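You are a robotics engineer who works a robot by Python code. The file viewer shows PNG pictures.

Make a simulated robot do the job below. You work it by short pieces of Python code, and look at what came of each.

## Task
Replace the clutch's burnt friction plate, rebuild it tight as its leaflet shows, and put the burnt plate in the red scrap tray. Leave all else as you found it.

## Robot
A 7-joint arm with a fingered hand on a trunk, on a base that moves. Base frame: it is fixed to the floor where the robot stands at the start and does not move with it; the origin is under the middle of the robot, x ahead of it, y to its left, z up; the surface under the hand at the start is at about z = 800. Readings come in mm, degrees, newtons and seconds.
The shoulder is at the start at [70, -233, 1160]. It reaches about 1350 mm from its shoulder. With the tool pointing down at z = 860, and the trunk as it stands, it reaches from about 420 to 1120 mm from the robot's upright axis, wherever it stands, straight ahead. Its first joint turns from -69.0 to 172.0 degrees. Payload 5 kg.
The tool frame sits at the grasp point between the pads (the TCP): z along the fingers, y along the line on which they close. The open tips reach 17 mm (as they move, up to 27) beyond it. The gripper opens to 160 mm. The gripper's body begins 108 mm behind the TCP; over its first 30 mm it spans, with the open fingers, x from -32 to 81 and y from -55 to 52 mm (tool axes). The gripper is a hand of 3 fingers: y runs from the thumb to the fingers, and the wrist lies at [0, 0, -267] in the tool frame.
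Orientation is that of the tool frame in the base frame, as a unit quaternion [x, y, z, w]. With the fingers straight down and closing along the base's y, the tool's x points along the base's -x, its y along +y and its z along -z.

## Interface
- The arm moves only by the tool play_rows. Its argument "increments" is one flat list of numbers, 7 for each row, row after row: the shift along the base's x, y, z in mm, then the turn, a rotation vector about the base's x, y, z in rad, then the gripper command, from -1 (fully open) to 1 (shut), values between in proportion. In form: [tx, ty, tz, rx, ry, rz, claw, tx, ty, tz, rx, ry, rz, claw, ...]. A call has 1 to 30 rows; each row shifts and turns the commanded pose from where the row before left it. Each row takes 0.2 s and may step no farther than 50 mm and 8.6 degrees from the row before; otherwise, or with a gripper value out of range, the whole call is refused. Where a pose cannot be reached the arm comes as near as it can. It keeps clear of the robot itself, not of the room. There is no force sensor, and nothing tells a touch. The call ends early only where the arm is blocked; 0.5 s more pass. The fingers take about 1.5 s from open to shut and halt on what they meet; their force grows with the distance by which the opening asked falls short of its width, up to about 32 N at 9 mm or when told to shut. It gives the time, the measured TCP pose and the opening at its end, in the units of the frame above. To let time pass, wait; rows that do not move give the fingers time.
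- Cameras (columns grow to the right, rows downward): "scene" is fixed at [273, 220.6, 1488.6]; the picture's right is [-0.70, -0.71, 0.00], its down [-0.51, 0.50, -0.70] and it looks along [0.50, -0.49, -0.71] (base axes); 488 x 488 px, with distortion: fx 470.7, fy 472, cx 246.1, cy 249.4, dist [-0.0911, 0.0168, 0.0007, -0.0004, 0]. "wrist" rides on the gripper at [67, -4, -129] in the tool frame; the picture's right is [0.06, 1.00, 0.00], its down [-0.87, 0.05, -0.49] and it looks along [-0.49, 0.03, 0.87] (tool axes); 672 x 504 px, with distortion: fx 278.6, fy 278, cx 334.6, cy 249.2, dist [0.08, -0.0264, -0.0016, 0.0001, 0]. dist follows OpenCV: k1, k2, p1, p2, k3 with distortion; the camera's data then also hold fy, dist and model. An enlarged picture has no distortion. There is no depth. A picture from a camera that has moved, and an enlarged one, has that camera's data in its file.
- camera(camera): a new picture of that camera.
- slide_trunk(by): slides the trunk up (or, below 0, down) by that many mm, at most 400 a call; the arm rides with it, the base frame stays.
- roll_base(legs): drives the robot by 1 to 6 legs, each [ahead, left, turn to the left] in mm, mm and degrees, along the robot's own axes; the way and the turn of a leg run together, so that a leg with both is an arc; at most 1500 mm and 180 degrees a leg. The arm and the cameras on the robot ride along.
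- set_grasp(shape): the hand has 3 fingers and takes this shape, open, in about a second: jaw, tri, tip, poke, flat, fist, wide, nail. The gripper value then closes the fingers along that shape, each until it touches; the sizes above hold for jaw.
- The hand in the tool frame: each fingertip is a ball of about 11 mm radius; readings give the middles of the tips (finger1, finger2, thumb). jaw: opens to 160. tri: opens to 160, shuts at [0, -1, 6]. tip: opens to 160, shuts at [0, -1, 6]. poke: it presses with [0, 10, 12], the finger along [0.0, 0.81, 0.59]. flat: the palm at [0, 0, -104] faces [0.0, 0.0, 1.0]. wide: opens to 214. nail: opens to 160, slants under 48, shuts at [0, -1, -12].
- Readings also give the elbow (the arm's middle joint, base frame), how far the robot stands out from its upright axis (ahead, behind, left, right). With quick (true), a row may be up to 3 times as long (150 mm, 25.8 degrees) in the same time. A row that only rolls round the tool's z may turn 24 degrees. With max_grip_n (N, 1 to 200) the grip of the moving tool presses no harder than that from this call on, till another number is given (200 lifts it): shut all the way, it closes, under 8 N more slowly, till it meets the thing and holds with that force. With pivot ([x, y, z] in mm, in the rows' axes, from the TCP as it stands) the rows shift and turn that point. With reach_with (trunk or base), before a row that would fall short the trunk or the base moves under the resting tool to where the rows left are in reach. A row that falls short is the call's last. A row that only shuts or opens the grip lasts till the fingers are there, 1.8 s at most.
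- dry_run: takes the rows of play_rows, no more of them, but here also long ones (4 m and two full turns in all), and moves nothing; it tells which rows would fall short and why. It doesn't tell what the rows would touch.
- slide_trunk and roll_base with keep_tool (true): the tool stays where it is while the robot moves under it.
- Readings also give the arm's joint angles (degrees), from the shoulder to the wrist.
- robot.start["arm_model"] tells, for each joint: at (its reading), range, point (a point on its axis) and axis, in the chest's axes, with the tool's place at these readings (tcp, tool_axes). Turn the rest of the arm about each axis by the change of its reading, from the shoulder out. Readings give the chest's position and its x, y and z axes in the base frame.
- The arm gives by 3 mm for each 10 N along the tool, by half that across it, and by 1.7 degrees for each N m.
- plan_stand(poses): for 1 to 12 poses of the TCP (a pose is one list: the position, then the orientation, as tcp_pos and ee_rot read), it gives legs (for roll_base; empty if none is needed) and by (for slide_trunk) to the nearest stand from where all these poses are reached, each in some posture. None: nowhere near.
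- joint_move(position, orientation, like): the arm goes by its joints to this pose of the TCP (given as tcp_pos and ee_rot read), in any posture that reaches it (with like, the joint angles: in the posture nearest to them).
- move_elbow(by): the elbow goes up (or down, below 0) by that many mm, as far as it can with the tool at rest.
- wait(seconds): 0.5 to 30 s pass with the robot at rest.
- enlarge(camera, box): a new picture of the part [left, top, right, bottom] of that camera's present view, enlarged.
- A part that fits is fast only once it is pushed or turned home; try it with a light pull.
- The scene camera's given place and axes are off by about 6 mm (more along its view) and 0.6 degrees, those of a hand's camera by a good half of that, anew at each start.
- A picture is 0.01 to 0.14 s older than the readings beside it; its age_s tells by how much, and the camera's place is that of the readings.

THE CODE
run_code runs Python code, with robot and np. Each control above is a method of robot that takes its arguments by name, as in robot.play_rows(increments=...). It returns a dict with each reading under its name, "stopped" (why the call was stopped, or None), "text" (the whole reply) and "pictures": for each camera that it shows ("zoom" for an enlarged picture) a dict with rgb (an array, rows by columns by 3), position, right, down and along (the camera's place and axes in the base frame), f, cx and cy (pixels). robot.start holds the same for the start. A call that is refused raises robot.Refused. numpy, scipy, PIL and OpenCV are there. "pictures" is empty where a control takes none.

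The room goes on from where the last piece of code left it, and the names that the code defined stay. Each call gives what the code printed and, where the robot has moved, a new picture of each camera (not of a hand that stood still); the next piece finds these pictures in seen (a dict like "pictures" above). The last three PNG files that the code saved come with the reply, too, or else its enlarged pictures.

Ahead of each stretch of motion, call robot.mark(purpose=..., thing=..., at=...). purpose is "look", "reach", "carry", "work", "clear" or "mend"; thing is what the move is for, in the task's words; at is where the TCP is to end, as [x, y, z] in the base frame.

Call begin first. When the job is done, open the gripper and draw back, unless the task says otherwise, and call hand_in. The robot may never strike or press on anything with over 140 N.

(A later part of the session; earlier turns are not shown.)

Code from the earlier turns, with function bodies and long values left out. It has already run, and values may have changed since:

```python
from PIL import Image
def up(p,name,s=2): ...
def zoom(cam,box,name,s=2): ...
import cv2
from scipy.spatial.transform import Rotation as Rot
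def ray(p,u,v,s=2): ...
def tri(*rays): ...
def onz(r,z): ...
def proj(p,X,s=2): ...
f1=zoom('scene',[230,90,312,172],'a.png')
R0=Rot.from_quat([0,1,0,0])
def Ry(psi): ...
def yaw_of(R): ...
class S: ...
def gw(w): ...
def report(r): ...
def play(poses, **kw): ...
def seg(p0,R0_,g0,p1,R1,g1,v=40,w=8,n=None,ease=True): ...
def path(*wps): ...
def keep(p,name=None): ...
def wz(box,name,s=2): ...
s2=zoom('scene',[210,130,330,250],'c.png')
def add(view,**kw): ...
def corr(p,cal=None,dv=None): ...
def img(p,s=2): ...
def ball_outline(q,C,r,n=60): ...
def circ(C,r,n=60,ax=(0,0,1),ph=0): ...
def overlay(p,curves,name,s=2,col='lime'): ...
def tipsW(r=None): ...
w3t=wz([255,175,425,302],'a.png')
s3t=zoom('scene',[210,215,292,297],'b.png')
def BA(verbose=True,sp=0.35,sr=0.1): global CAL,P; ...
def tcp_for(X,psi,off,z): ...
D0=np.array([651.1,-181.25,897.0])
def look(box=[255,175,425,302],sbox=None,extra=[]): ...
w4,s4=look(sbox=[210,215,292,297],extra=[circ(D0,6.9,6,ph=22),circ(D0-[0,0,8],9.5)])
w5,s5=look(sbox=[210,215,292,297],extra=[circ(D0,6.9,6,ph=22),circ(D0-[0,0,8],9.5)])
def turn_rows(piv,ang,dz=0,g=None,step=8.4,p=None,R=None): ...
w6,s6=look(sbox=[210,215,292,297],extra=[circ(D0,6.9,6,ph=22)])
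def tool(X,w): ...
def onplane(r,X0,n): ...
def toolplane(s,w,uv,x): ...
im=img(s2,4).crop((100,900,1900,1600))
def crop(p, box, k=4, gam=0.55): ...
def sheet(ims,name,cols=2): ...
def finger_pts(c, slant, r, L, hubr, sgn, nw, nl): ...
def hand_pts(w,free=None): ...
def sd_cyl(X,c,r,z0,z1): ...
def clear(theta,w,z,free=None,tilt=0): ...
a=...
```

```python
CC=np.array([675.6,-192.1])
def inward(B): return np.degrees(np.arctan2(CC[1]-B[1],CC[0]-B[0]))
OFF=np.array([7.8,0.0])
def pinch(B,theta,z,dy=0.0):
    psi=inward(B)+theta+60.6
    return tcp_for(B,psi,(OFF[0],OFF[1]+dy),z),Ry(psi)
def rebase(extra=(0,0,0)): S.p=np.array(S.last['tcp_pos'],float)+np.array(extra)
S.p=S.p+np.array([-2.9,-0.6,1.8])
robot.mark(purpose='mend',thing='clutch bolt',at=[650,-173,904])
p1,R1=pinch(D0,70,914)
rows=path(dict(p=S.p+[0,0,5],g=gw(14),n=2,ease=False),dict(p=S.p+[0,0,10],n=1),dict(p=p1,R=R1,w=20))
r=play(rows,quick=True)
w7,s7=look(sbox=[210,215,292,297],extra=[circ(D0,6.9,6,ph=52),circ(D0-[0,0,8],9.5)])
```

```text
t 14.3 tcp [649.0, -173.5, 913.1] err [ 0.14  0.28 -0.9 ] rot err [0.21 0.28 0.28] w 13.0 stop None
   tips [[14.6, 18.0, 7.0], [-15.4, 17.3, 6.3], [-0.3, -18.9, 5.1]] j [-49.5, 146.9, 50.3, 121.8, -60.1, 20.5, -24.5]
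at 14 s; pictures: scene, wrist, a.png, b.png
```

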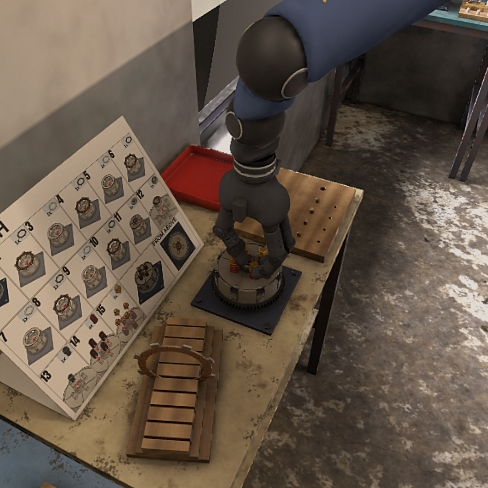

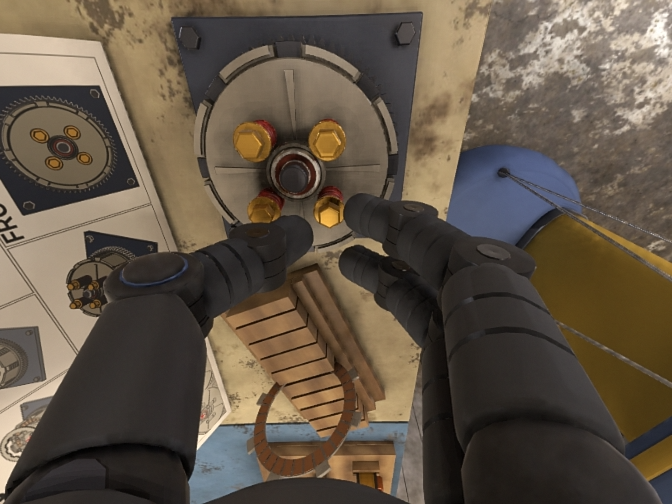

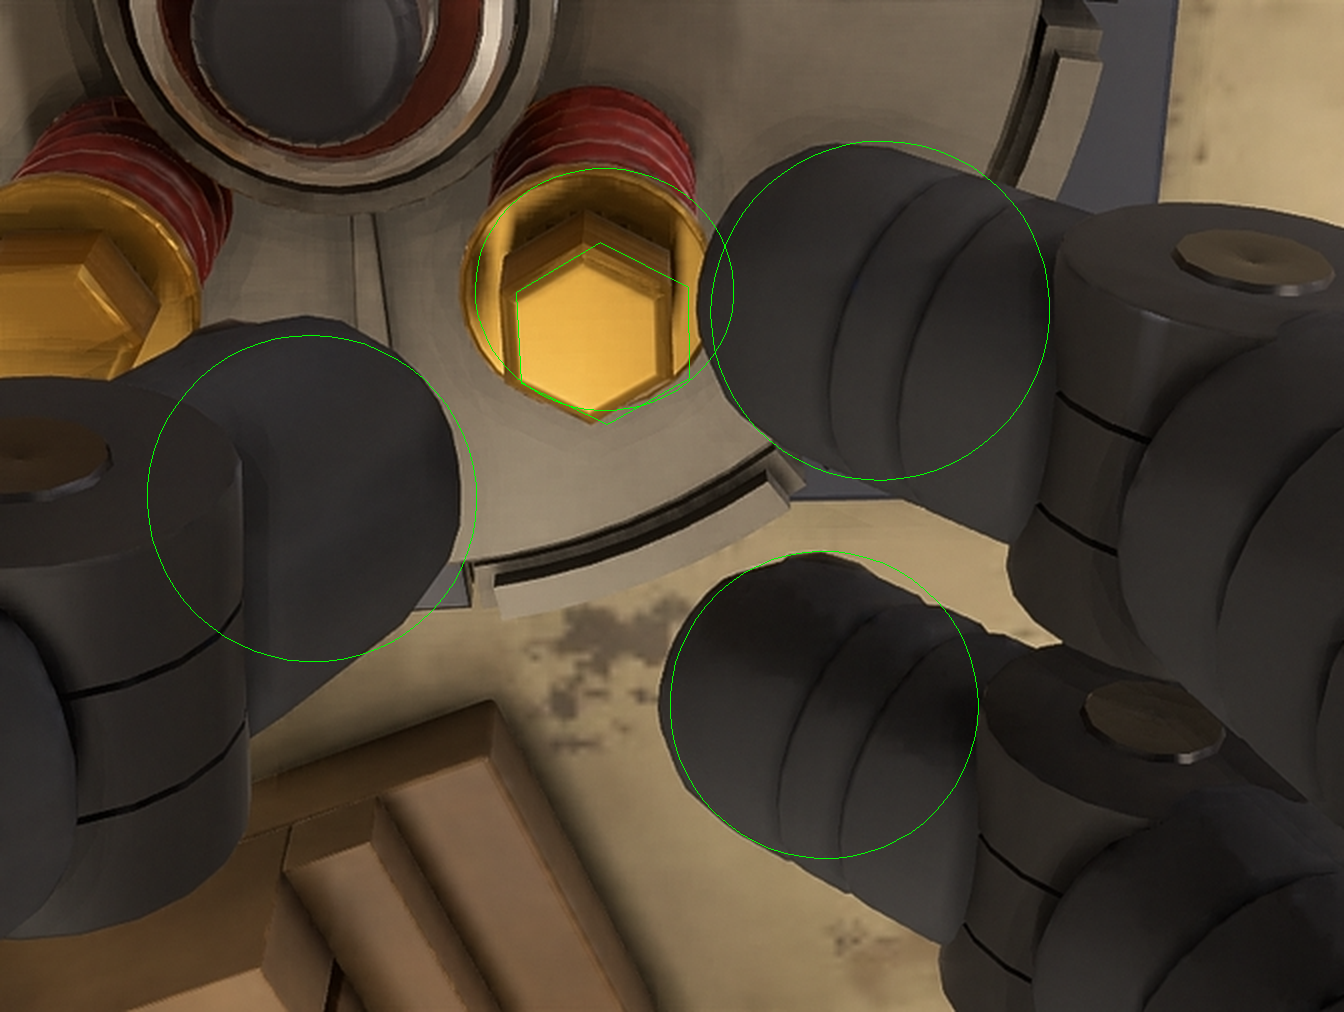

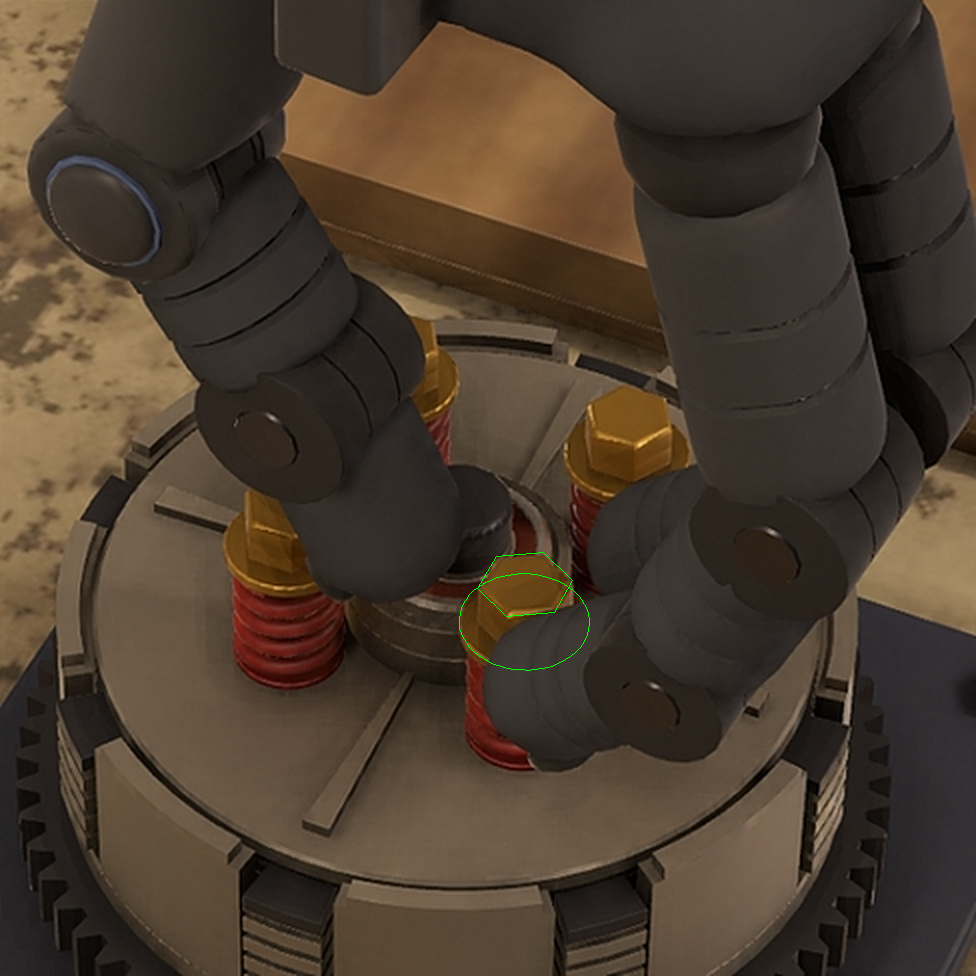

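```python
w7c=wz([150,0,450,250],'a.png')
w7r=wz([200,250,420,490],'b.png')
sheet([crop(s3t,(440,530,620,700),gam=0.8),crop(s7,(440,530,620,700),gam=0.8)],'c.png')
```

```text
at 14 s; pictures: a.png, b.png, c.png
```

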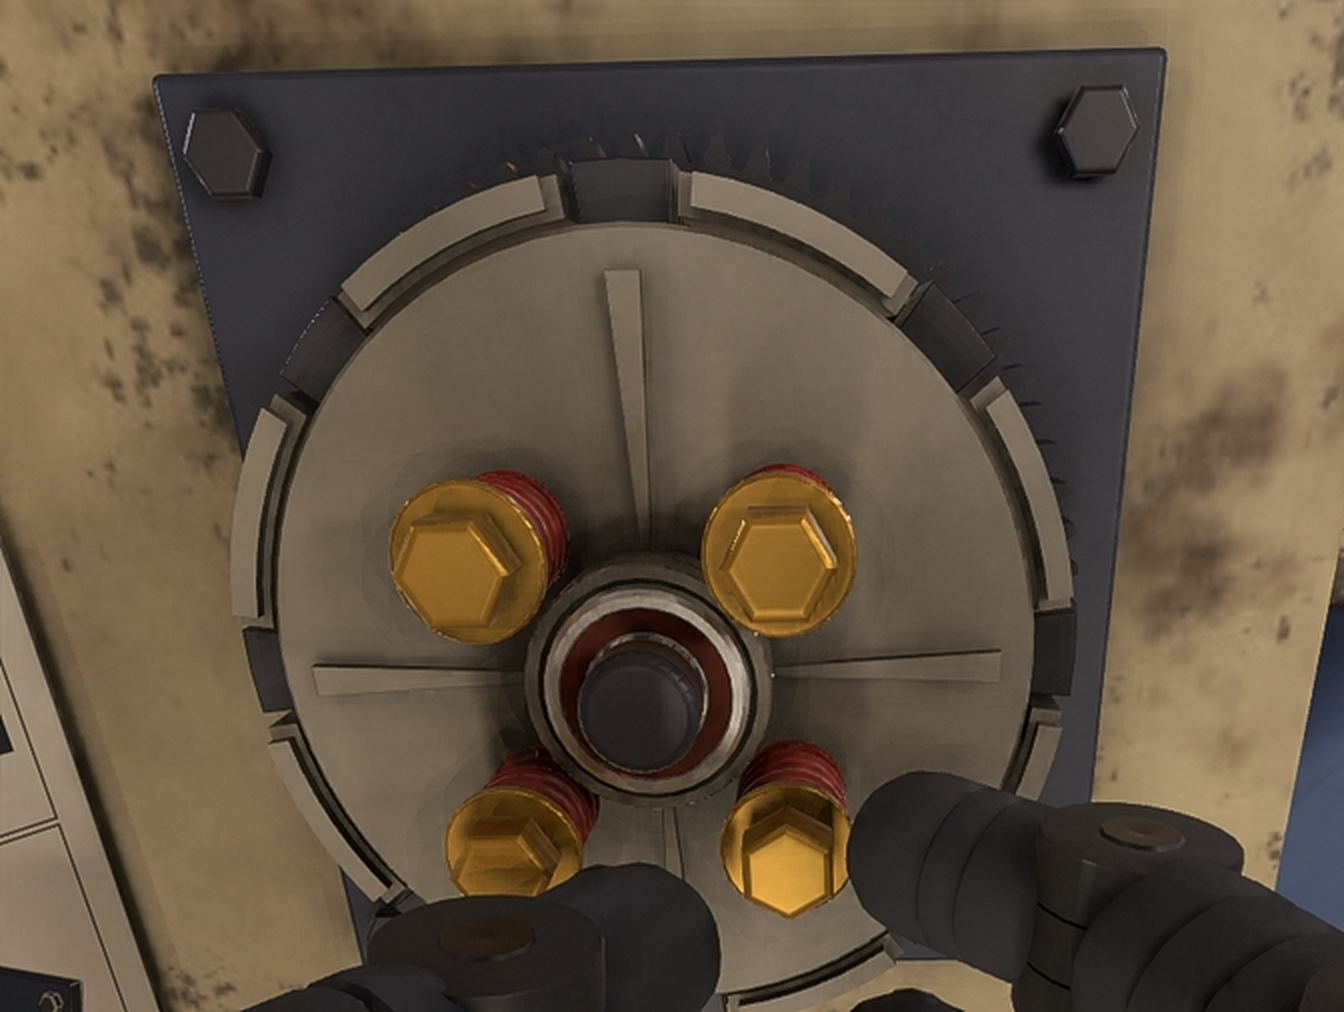

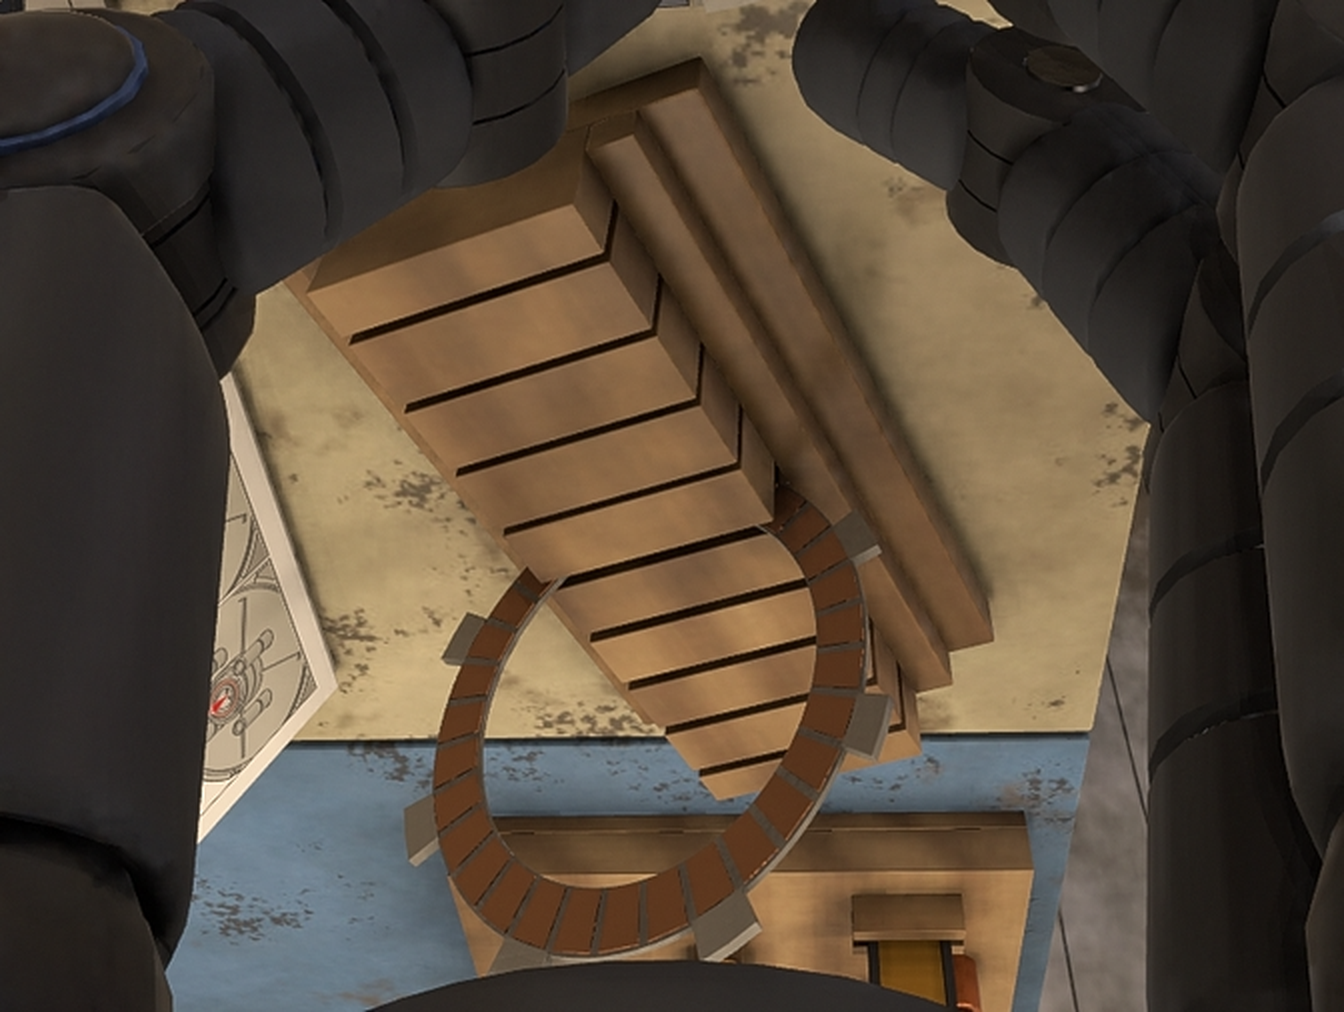

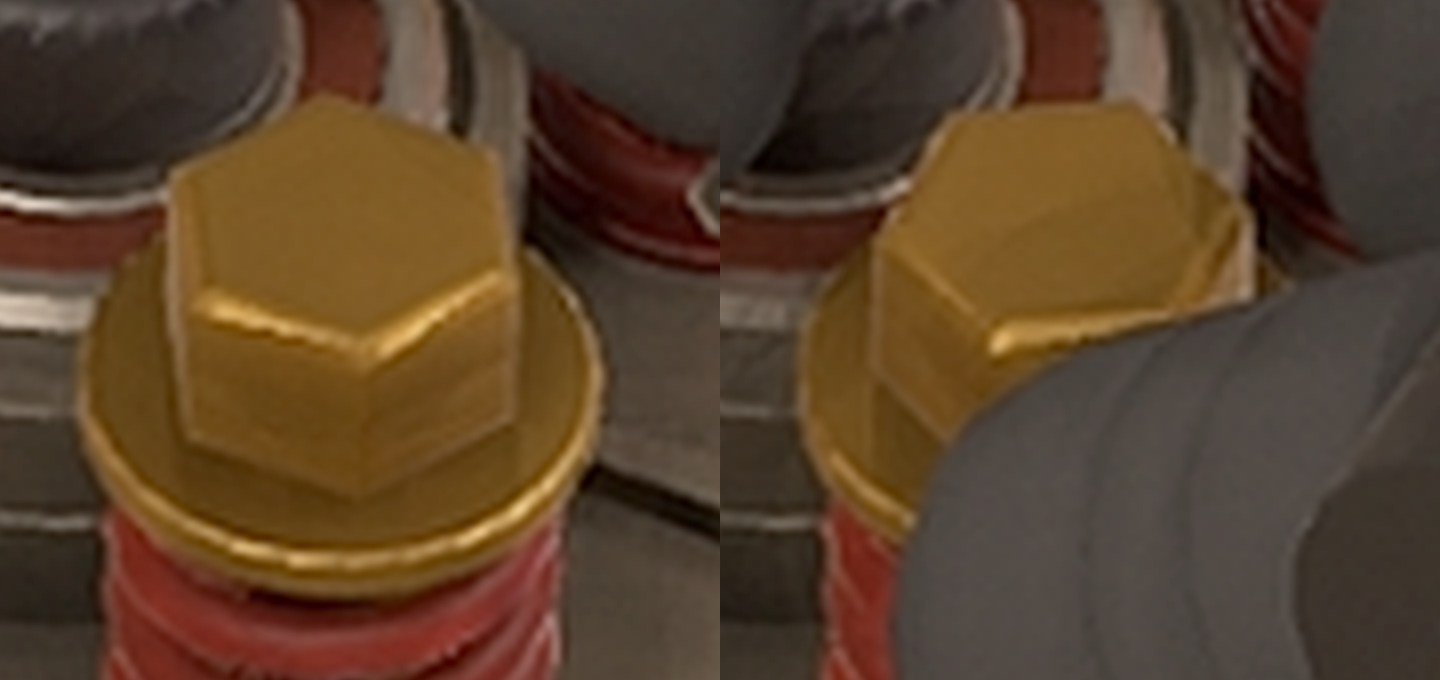

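```python
add(w7c,A=(449,575),B=(778,570),push=(639,711),bb4=(223,152),bb1=(1098,129),c4=(155,77),c1=(1164,48),rib3=(622,270),rib2=(1000,667),rib4=(315,681))
add(w7r,rack1=(573,205),rack2=(309,292),rack3=(699,88))
add(w4,D=(657,468)) 
BA()
for z,tilt in ((905.5,0),(906.5,0),(905.5,8),(905.5,-8),(906.5,8),(906.5,-8)):
    m={}
    for th in range(0,360,5):
        for k,v in clear(th,5,z,5,tilt).items(): m[k]=min(m.get(k,9),round(float(v),1))
    print(z,tilt,m)
```

```text
cal [ 2.19  4.07  2.04  0.08 -0.15  0.25 -2.68 -1.94  0.73 -0.38  0.16 -0.09] 
sd  [0.44 0.41 0.74 0.08 0.11 0.21 2.63 2.16 2.75 0.14 0.17 0.22]
dv [[ 0.01 -0.24  0.1  -0.   -0.   -0.  ]
 [-0.15 -0.1  -0.12  0.15 -0.   -0.5 ]
 [-0.08 -0.   -0.38  0.02 -0.05  0.03]
 [ 0.73  0.52  0.53 -0.02 -0.03  0.01]
 [-0.11  0.01 -0.02 -0.04  0.13  0.05]]
big ('rib2', 421, 499) [-0.58 -3.87]
rms px 0.88187440899003 ctrl [-1.06 -0.69 -0.36 -0.42 -1.14 -2.35  0.17  0.29  0.61 -0.52  0.4  -2.15]
A [ 700.86 -203.11  896.72] [0.31 0.3  0.75]
B [ 665.13 -216.51  896.89] [0.25 0.25 0.74]
C [ 687.1  -167.48  897.12] [0.36 0.36 0.84]
D [ 651.59 -181.23  896.38] [0.24 0.27 0.77]
bb1 [ 636.31 -281.53  810.91] [0.45 0.39 0.97]
bb2 [ 586.44 -151.98  809.95] [0.41 0.48 1.22]
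bb3 [ 715.9  -102.19  810.52] [0.53 0.53 1.26]
bb4 [ 765.58 -231.88  810.78] [0.64 0.52 1.48]
blk1 [ 763.5  -347.01  828.71] [0.9  0.79 1.52]
blk2 [ 819.2  -325.78  828.38] [1.02 0.85 1.52]
blk3 [ 784.9  -402.44  829.05] [1.15 0.98 1.62]
brd1 [ 618.9  -349.14  817.08] [0.69 0.67 1.33]
brd2 [ 704.88 -573.02  818.46] [1.49 1.66 2.  ]
brd3 [ 835.06 -267.32  816.47] [0.94 0.83 1.48]
brd4 [ 919.92 -489.72  819.44] [2.52 1.87 2.58]
c1 [ 630.45 -295.05  805.62] [0.5  0.45 1.06]
c2 [ 573.36 -146.36  805.85] [0.46 0.54 1.22]
c3 [721.43 -89.92 808.59] [0.72 0.93 2.03]
c4 [ 779.16 -237.99  805.43] [0.9  0.59 1.92]
h1 [ 654.36 -373.47  818.81] [0.81 0.67 1.34]
h2 [ 668.97 -411.11  818.48] [0.94 0.8  1.49]
h3 [ 683.47 -448.59  818.34] [1.1  0.99 1.68]
h4 [ 697.75 -486.09  818.55] [1.19 1.15 1.7 ]
hbig [ 757.9  -516.44  818.93] [1.41 1.45 1.95]
p1 [ 693.96 -358.34  827.75] [0.75 0.65 1.29]
p2 [ 708.68 -396.24  827.16] [0.91 0.79 1.42]
p3 [ 723.29 -433.63  826.62] [1.05 0.96 1.59]
p4 [ 737.9  -471.42  826.35] [1.21 1.17 1.77]
push [ 676.28 -192.18  888.01] [0.27 0.29 0.76]
rack1 [654.01 -70.45 840.78] [0.55 0.55 0.93]
rack2 [702.68 -26.6  840.24] [0.71 0.7  1.  ]
rack3 [634.13 -88.48 812.51] [0.53 0.54 1.  ]
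rib1 [ 658.33 -145.25  866.81] [0.33 0.32 0.82]
rib2 [ 629.58 -209.91  867.21] [0.28 0.32 0.78]
rib3 [ 694.29 -238.57  866.89] [0.42 0.34 1.38]
rib4 [ 722.97 -174.23  867.2 ] [0.35 0.39 0.85]
905.5 0 {'f1': 2.1, 'f1n': -0.8, 'f2': -1.0, 'f2n': -1.7, 'th': 0.9, 'thn': -0.9}
906.5 0 {'f1': 3.1, 'f1n': 0.0, 'f2': -0.3, 'f2n': -0.7, 'th': 1.8, 'thn': 0.1}
905.5 8 {'f1': 1.9, 'f1n': -0.3, 'f2': -1.9, 'f2n': -4.7, 'th': 0.9, 'thn': -0.7}
905.5 -8 {'f1': 2.2, 'f1n': -0.8, 'f2': 0.3, 'f2n': -0.8, 'th': 0.9, 'thn': -1.5}
906.5 8 {'f1': 2.6, 'f1n': 0.2, 'f2': -1.6, 'f2n': -4.0, 'th': 1.9, 'thn': 0.3}
906.5 -8 {'f1': 3.1, 'f1n': -0.4, 'f2': 0.9, 'f2n': -0.8, 'th': 1.8, 'thn': -0.5}
at 14 s; pictures: none, as the robot has not moved
```

```python
CC=np.array([676.2,-192.1])
BP={k:np.array([*P[k][:2],896.8]) for k in 'ABCD'}
D0=BP['D']
robot.mark(purpose='work',thing='clutch bolt',at=[652,-173,906])
p1,R1=pinch(D0,46,905.8)
r=play(path(dict(p=p1+[0,0,4],R=R1,n=3,ease=False),dict(p=p1,n=2),dict(g=1,n=1)),max_grip_n=15)
w8,s8=look(sbox=[210,215,292,297],extra=[circ(D0,6.9,6,ph=52)])
print(tipsW()-D0)
```

```text
t 16.6 tcp [653.8, -173.2, 904.9] err [ 1.23  0.29 -0.9 ] rot err [0.09 0.08 0.1 ] w 3.3 stop None
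   tips [[14.7, 14.6, 6.0], [-15.0, 5.6, 3.9], [-0.6, -11.0, 3.1]] j [-51.2, 146.6, 51.5, 121.3, -61.2, 19.4, -1.0]
[[-14.11  -4.73   2.1 ]
 [ -1.49  23.62   4.23]
 [ 13.2    7.27   4.98]]
at 17 s; pictures: scene, wrist, a.png, b.png
```

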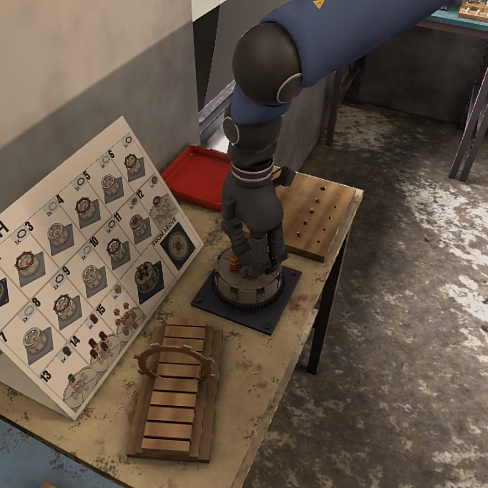

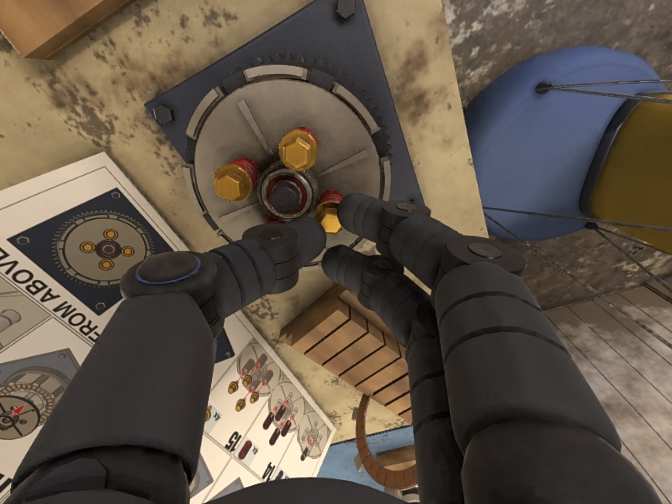

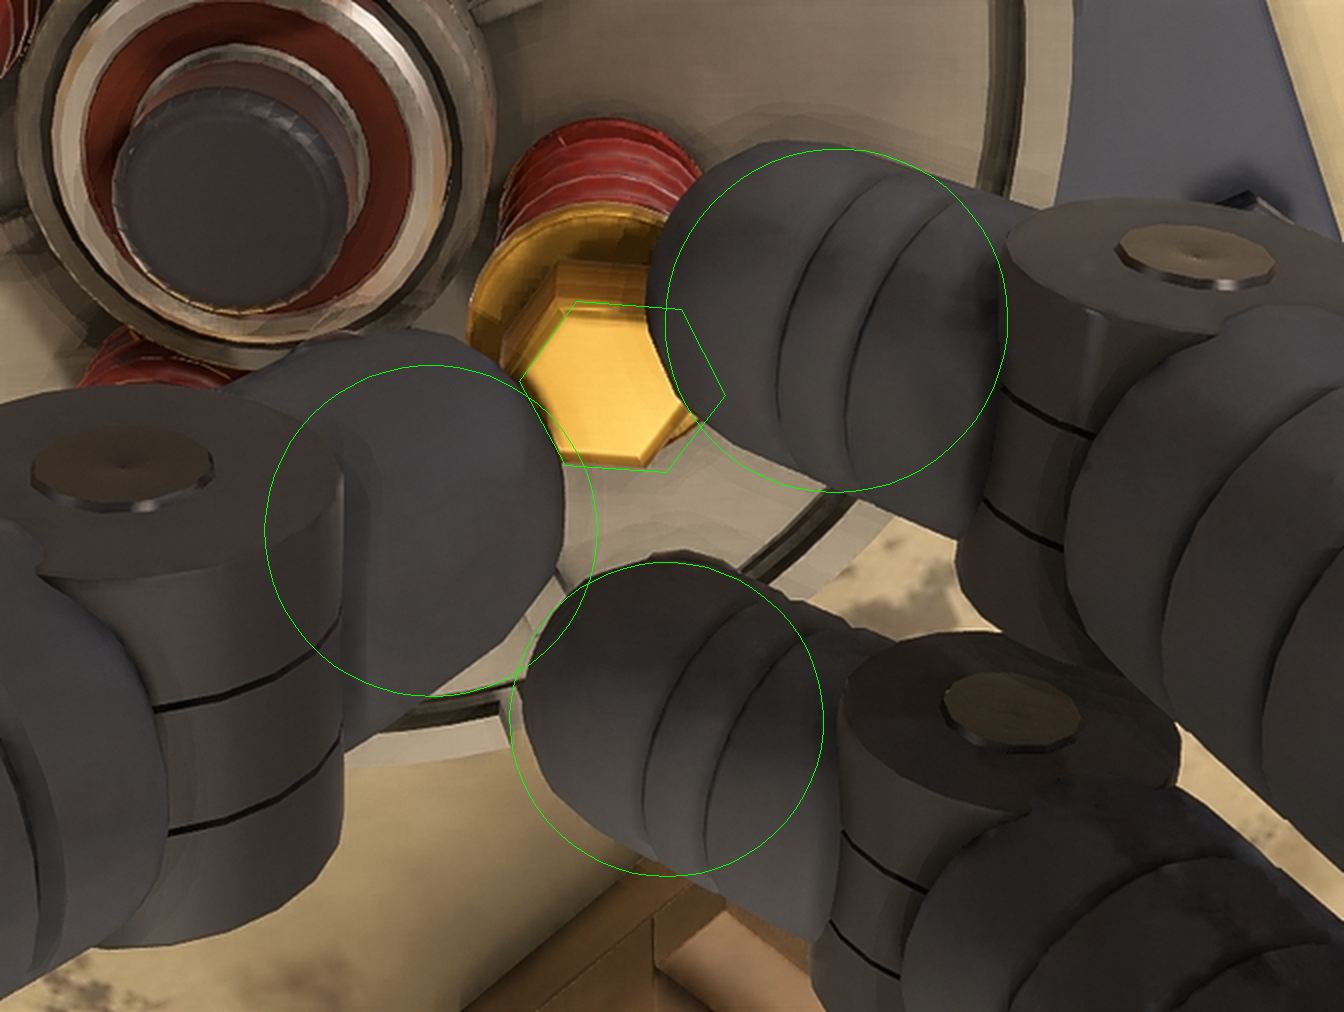

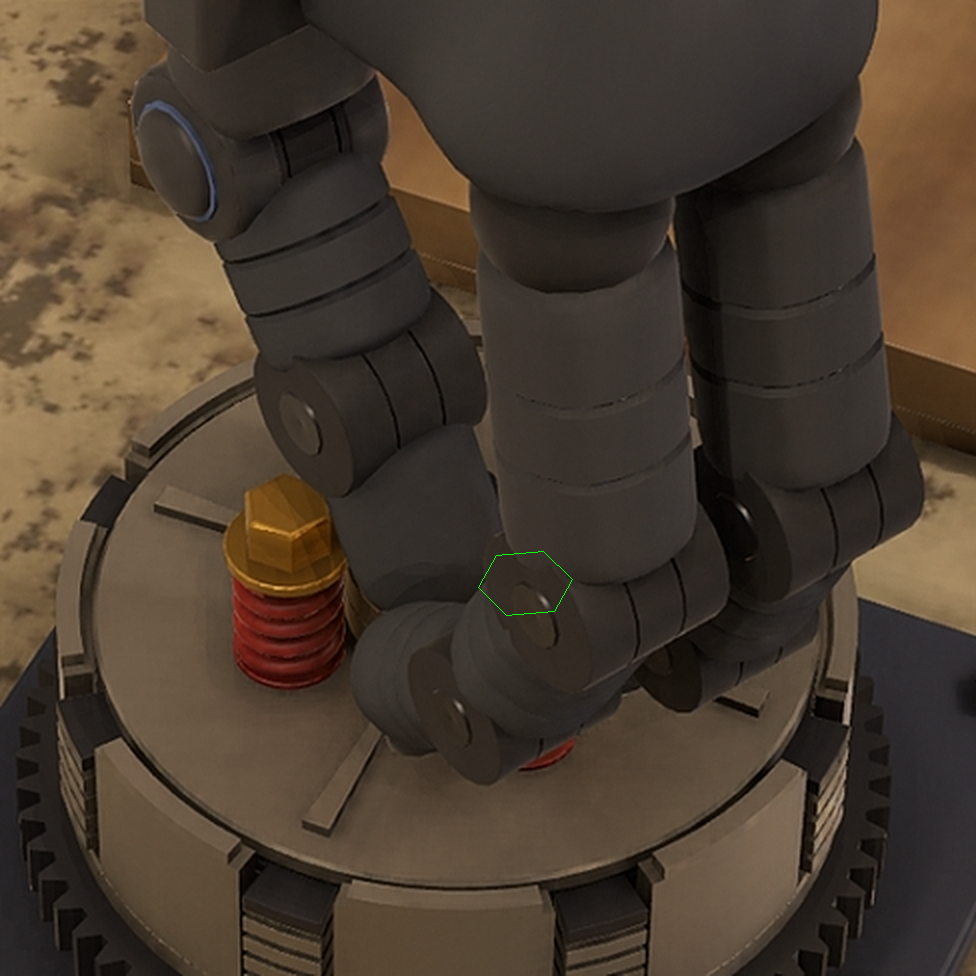

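```python
print(tool(onz(ray(corr(w8),603,385),897.1),w8))
def turn(ang,off=OFF,dz=0,step=15,p=None,R=None,g=None):
    p=S.p if p is None else p; R=S.R if R is None else R; g=S.g if g is None else g
    piv=p+R.apply([off[0],off[1],0])
    n=int(np.ceil(abs(ang)/step))+1;w=np.ones(n);w[0]=w[-1]=0.5;t=np.cumsum(w)/w.sum();out=[]
    for ti in t:
        Q=Rot.from_euler('z',ang*ti,degrees=True)
        out.append((piv+Q.apply(p-piv)+[0,0,dz*ti],Q*R,g))
    return out
r=play(turn(163,off=(7.8,-0.2),dz=0.6),quick=True)
w9,s9=look(sbox=[210,215,292,297],extra=[circ(D0,6.9,6,ph=52+163)])
print(tipsW()-D0)
```

```text
[ 8.61 -0.15  7.79]
t 19.4 tcp [648.7, -187.8, 907.8] err [-0.07  0.65  1.4 ] rot err [0.04 0.57 0.3 ] w 2.1 stop None
   tips [[15.7, 12.0, 5.2], [-14.4, 6.4, 5.0], [-0.2, -13.4, 5.2]] j [-48.8, 146.4, 48.0, 121.8, -59.0, 20.6, -165.1]
[[ 14.39   2.92   5.63]
 [ -2.93 -22.32   5.99]
 [-15.27  -1.31   5.93]]
at 19 s; pictures: scene, wrist, a.png, b.png
```

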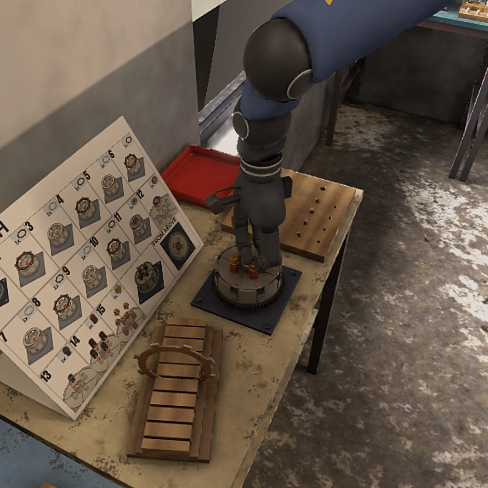

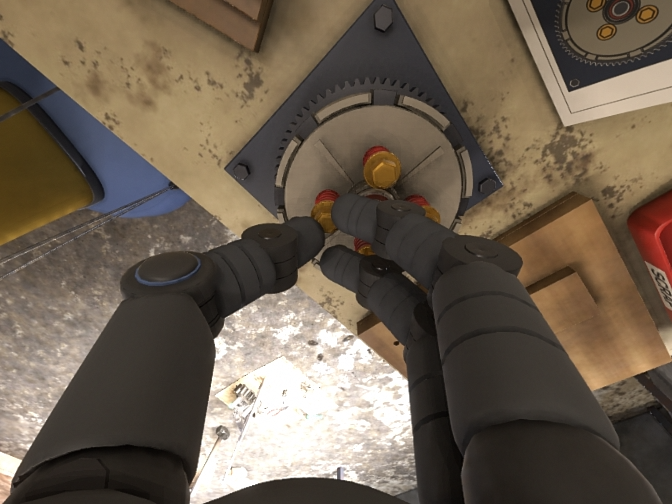

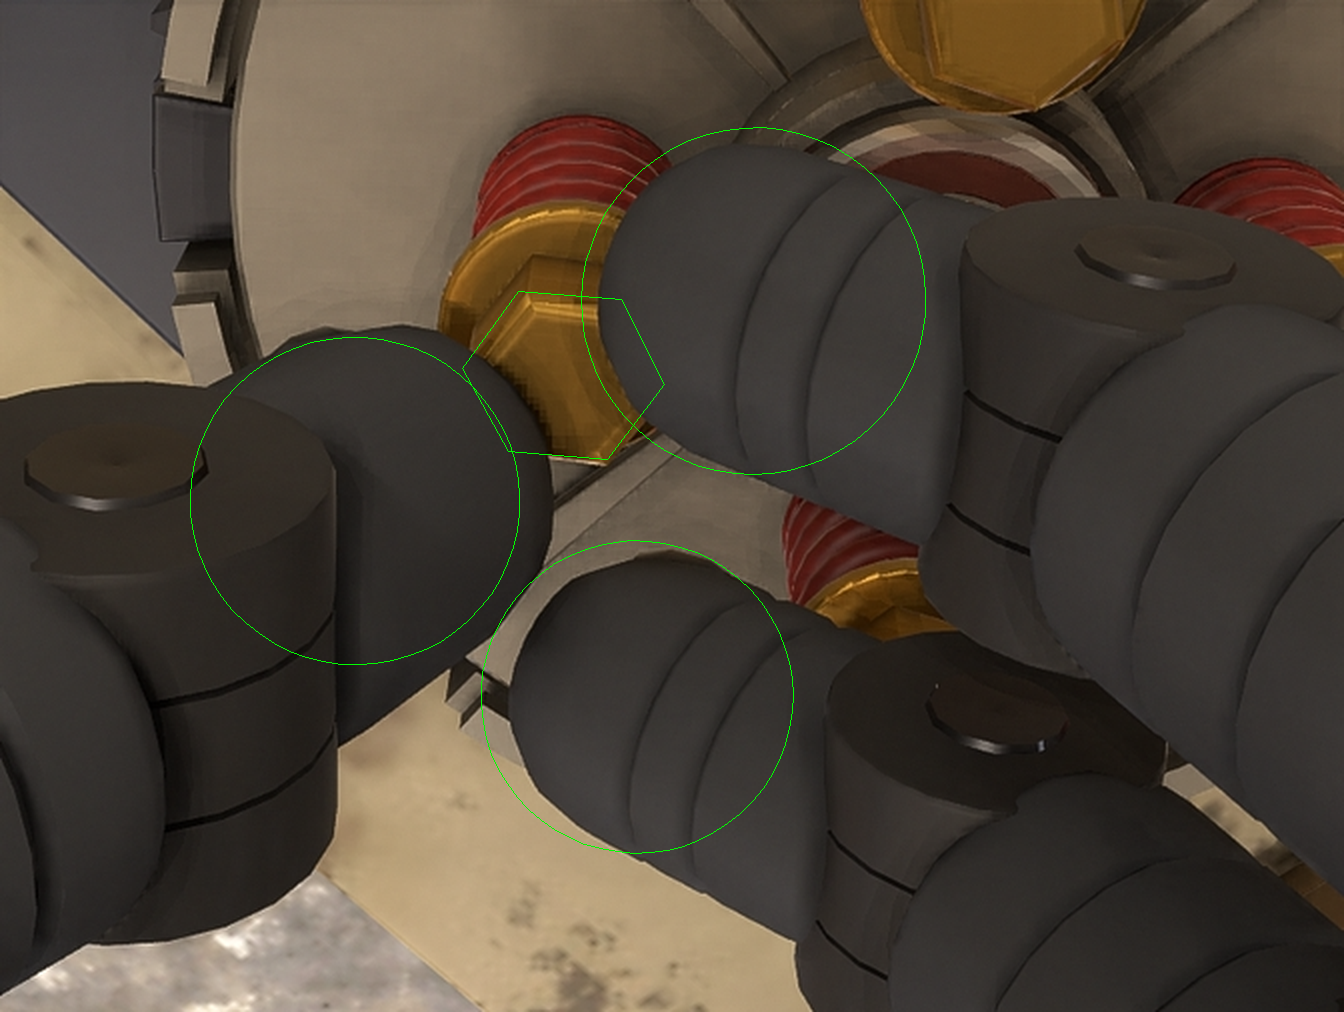

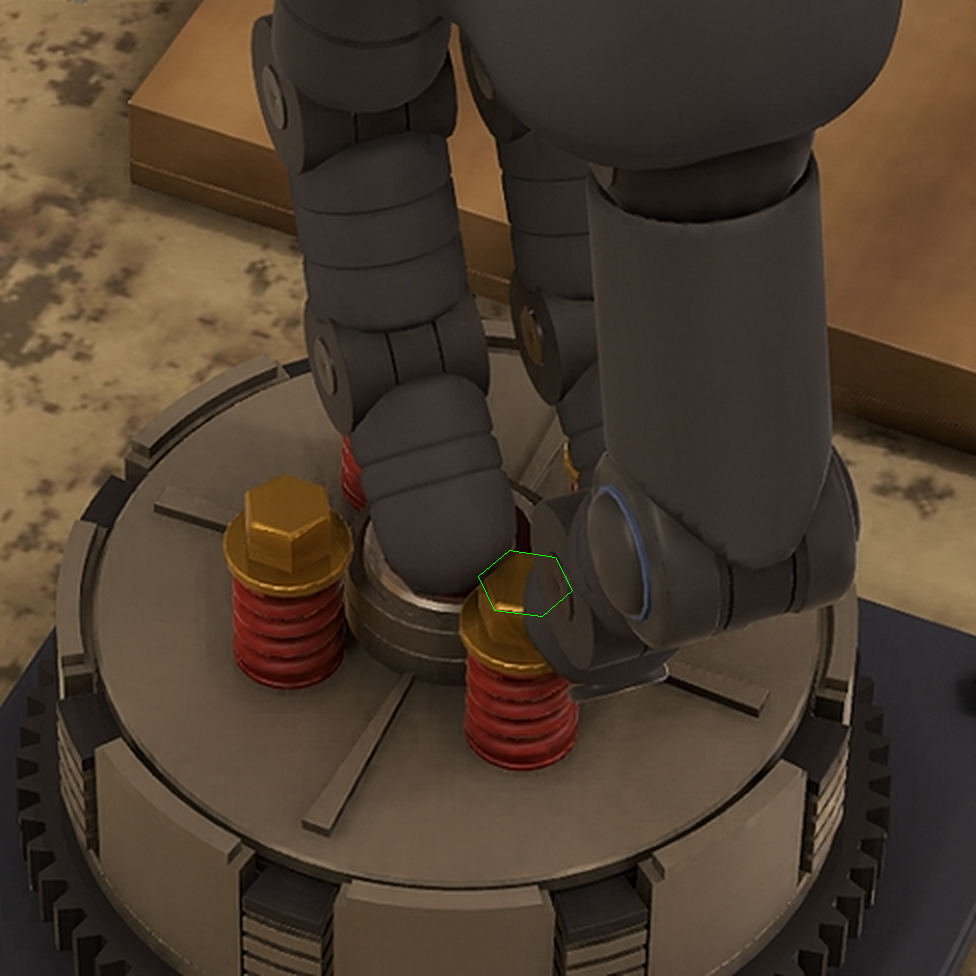

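```python
SB=[210,215,292,297]
def rise(sa,sb,box,rng=60):
    # vertical shift (mm) of a flange patch between two scene zooms; box in 2x px
    A=np.array(img(sa,4)).astype(np.float32);B=np.array(img(sb,4)).astype(np.float32)
    def yel(I): return np.clip((I[...,1]-I[...,2])/(I.sum(2)+30)*3,0,1)
    x0,y0,x1,y1=[2*b for b in box];t=yel(A)[y0:y1,x0:x1];I=yel(B)[y0-2*rng:y1+10,x0-8:x1+8]
    m=cv2.matchTemplate(I,t,cv2.TM_CCOEFF_NORMED);_,mx,_,(u,v)=cv2.minMaxLoc(m)
    return round(-(v-2*rng)/2/4.66,2),round((u-8)/2/6.83,2),round(mx,2)
FB={'D':(470,655,550,690)}
print(rise(s3t,s9,FB['D']),rise(s3t,s4,FB['D']))
def Rpsi(): return S.psi
def swing_back(B,ang,z,w=14,lift=5,dy=0):
    # let go, lift, turn by ang about the bolt axis, come down at height z
    rows=path(dict(p=S.p+[0,0,1.5],g=gw(w),n=1),dict(p=S.p+[0,0,lift],n=1))
    p,R,g=rows[-1]
    t=turn(ang,step=24,p=p,R=R,g=g)
    pe,Re,_=t[-1];tgt=np.array([B[0],B[1],0])-Re.apply([OFF[0],OFF[1]+dy,0]);tgt[2]=z
    d=tgt-pe;n=len(t)
    t=[(q+np.array([d[0],d[1],0])*(i+1)/n+[0,0,d[2]*(0.5 if i==n-1 else 0)],Q,g) for i,(q,Q,g) in enumerate(t)]
    return rows+t+[(tgt,Re,g)]
def stroke(B,ztop,ang=300,force=8,end=0.0):
    rows=swing_back(B,-ang,ztop+8.6)
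    rows+=[(rows[-1][0],rows[-1][1],rows[-1][2]),(rows[-1][0],rows[-1][1],1.0)]
    play(rows,quick=True,max_grip_n=force)
    rows=turn(ang,dz=end,step=20)
    return play(rows,quick=True)
r=stroke(D0,897.5,end=0.5)
w10,s10=look(sbox=SB,extra=[circ(D0,6.9,6,ph=52+163)])
print(rise(s3t,s10,FB['D']))
```

```text
(0.75, -0.29, 0.91) (0.0, 0.0, 0.99)
t 24.4 tcp [656.7, -188.7, 907.4] err [ 0.55 -1.14  1.3 ] rot err [-0.2   0.36  0.07] w 2.1 stop None
   tips [[15.0, 12.2, 6.0], [-14.4, 6.4, 5.0], [-0.5, -12.6, 3.5]] j [-56.0, 142.8, 58.3, 120.4, -68.7, 18.0, 133.1]
t 28.0 tcp [649.7, -186.7, 908.8] err [1.31 1.64 2.2 ] rot err [0.14 0.63 0.24] w 0.5 stop None
   tips [[15.9, 10.6, 6.2], [-15.2, 4.7, 4.3], [-0.5, -12.6, 3.5]] j [-48.1, 146.8, 47.2, 121.8, -58.1, 20.8, -164.9]
(1.61, -0.37, 0.92)
at 28 s; pictures: scene, wrist, a.png, b.png
```

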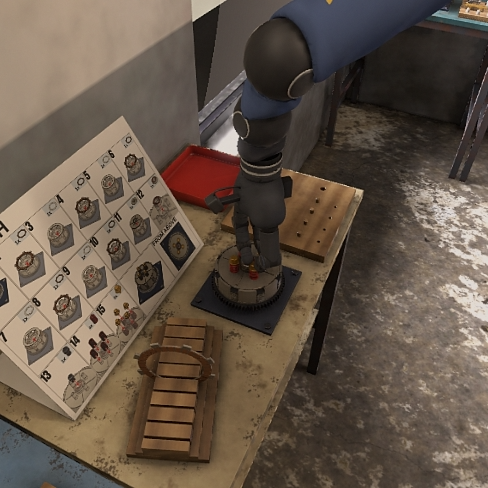

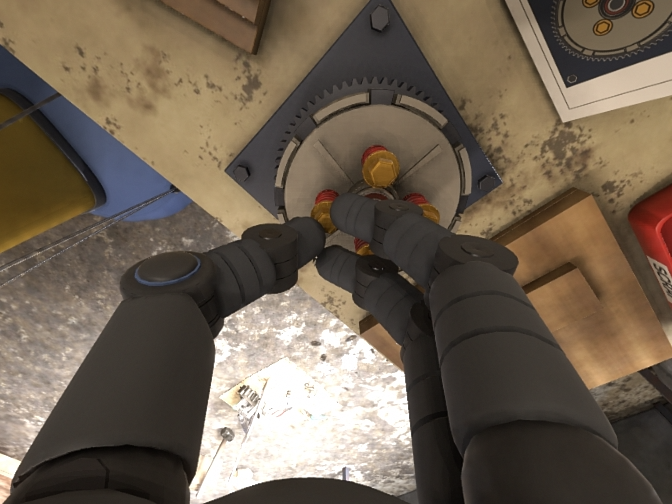

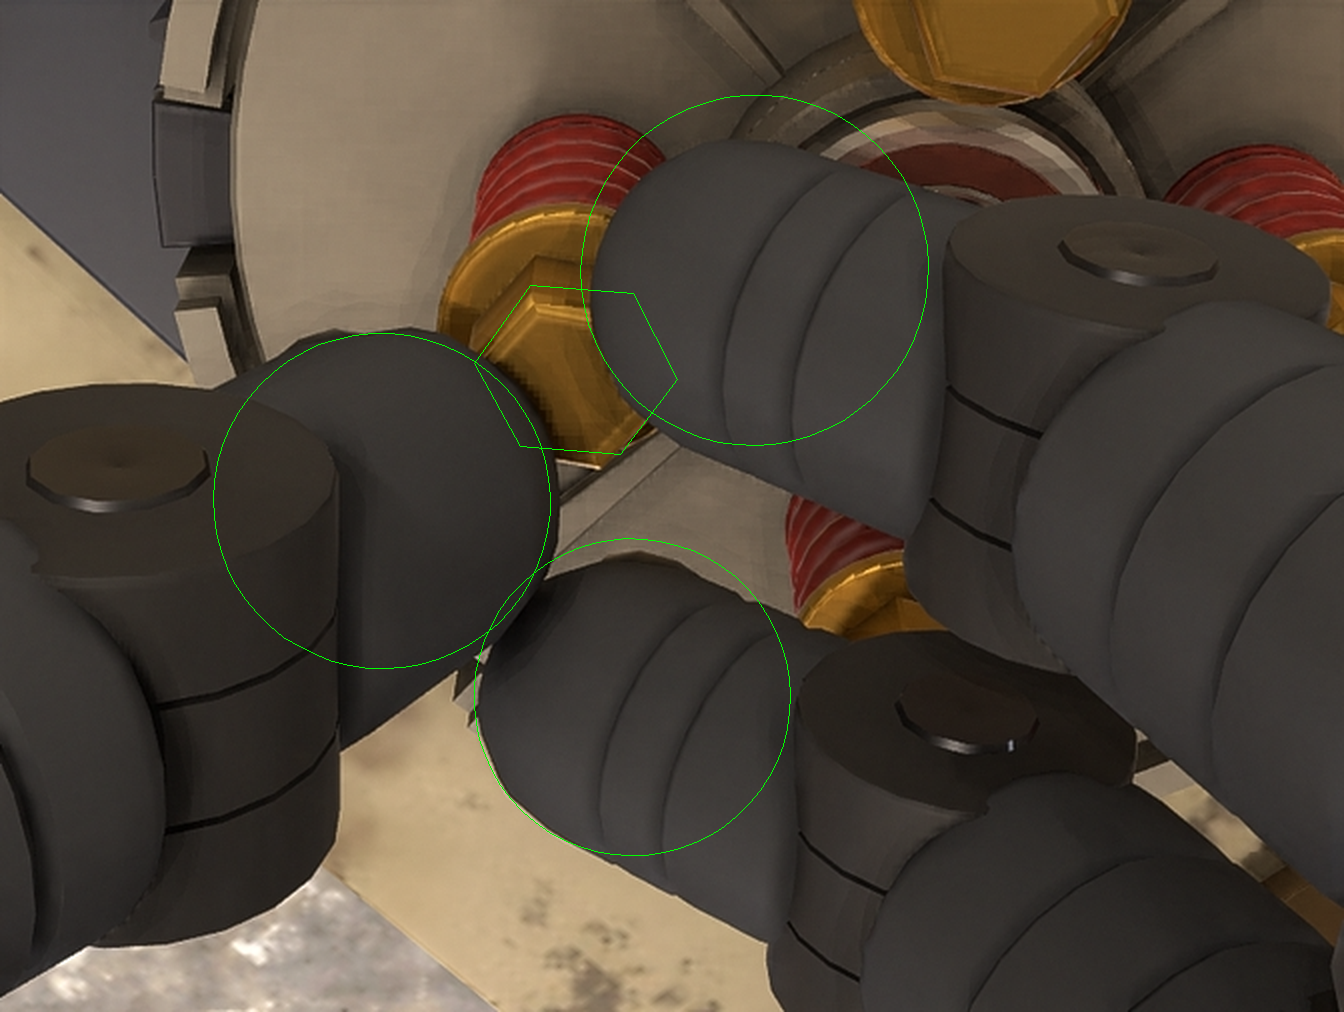

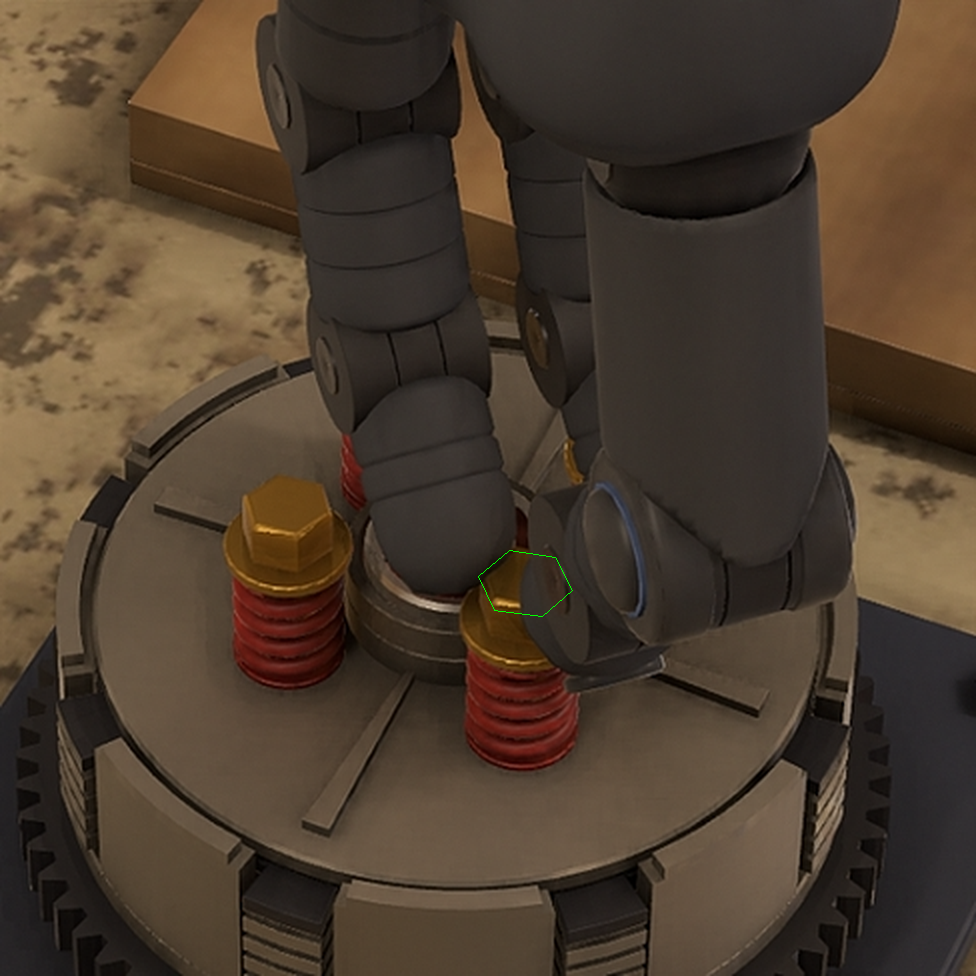

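```python
def stroke(B,z,ang=300,force=8,end=0.8):
    rows=swing_back(B,-ang,z)
    rows+=[(rows[-1][0],rows[-1][1],1.0)]
    play(rows,quick=True,max_grip_n=force)
    return play(turn(ang,dz=end,step=20),quick=True)
S.p=S.p+np.array([0.6,0.3,0.5])
r=stroke(D0,905.8)
w10,s10=look(sbox=SB,extra=[circ(D0,6.9,6,ph=52+163)])
print(rise(s3t,s10,FB['D']))
```

```text
t 33.1 tcp [657.1, -188.6, 905.2] err [ 0.95 -1.04 -0.6 ] rot err [ 0.    0.   -0.03] w 1.5 stop None
   tips [[16.0, 13.1, 7.1], [-15.6, 5.7, 3.9], [0.4, -12.1, 4.5]] j [-55.5, 142.8, 57.4, 120.6, -67.8, 17.8, 133.4]
t 36.7 tcp [646.5, -188.5, 907.5] err [-1.89 -0.16  0.9 ] rot err [-0.06  0.51  0.24] w 2.5 stop None
   tips [[14.7, 11.1, 5.6], [-15.0, 4.8, 3.9], [-0.7, -11.3, 3.2]] j [-48.2, 146.8, 47.1, 122.0, -58.0, 20.6, -164.6]
(2.47, -0.29, 0.91)
at 37 s; pictures: scene, wrist, a.png, b.png
```

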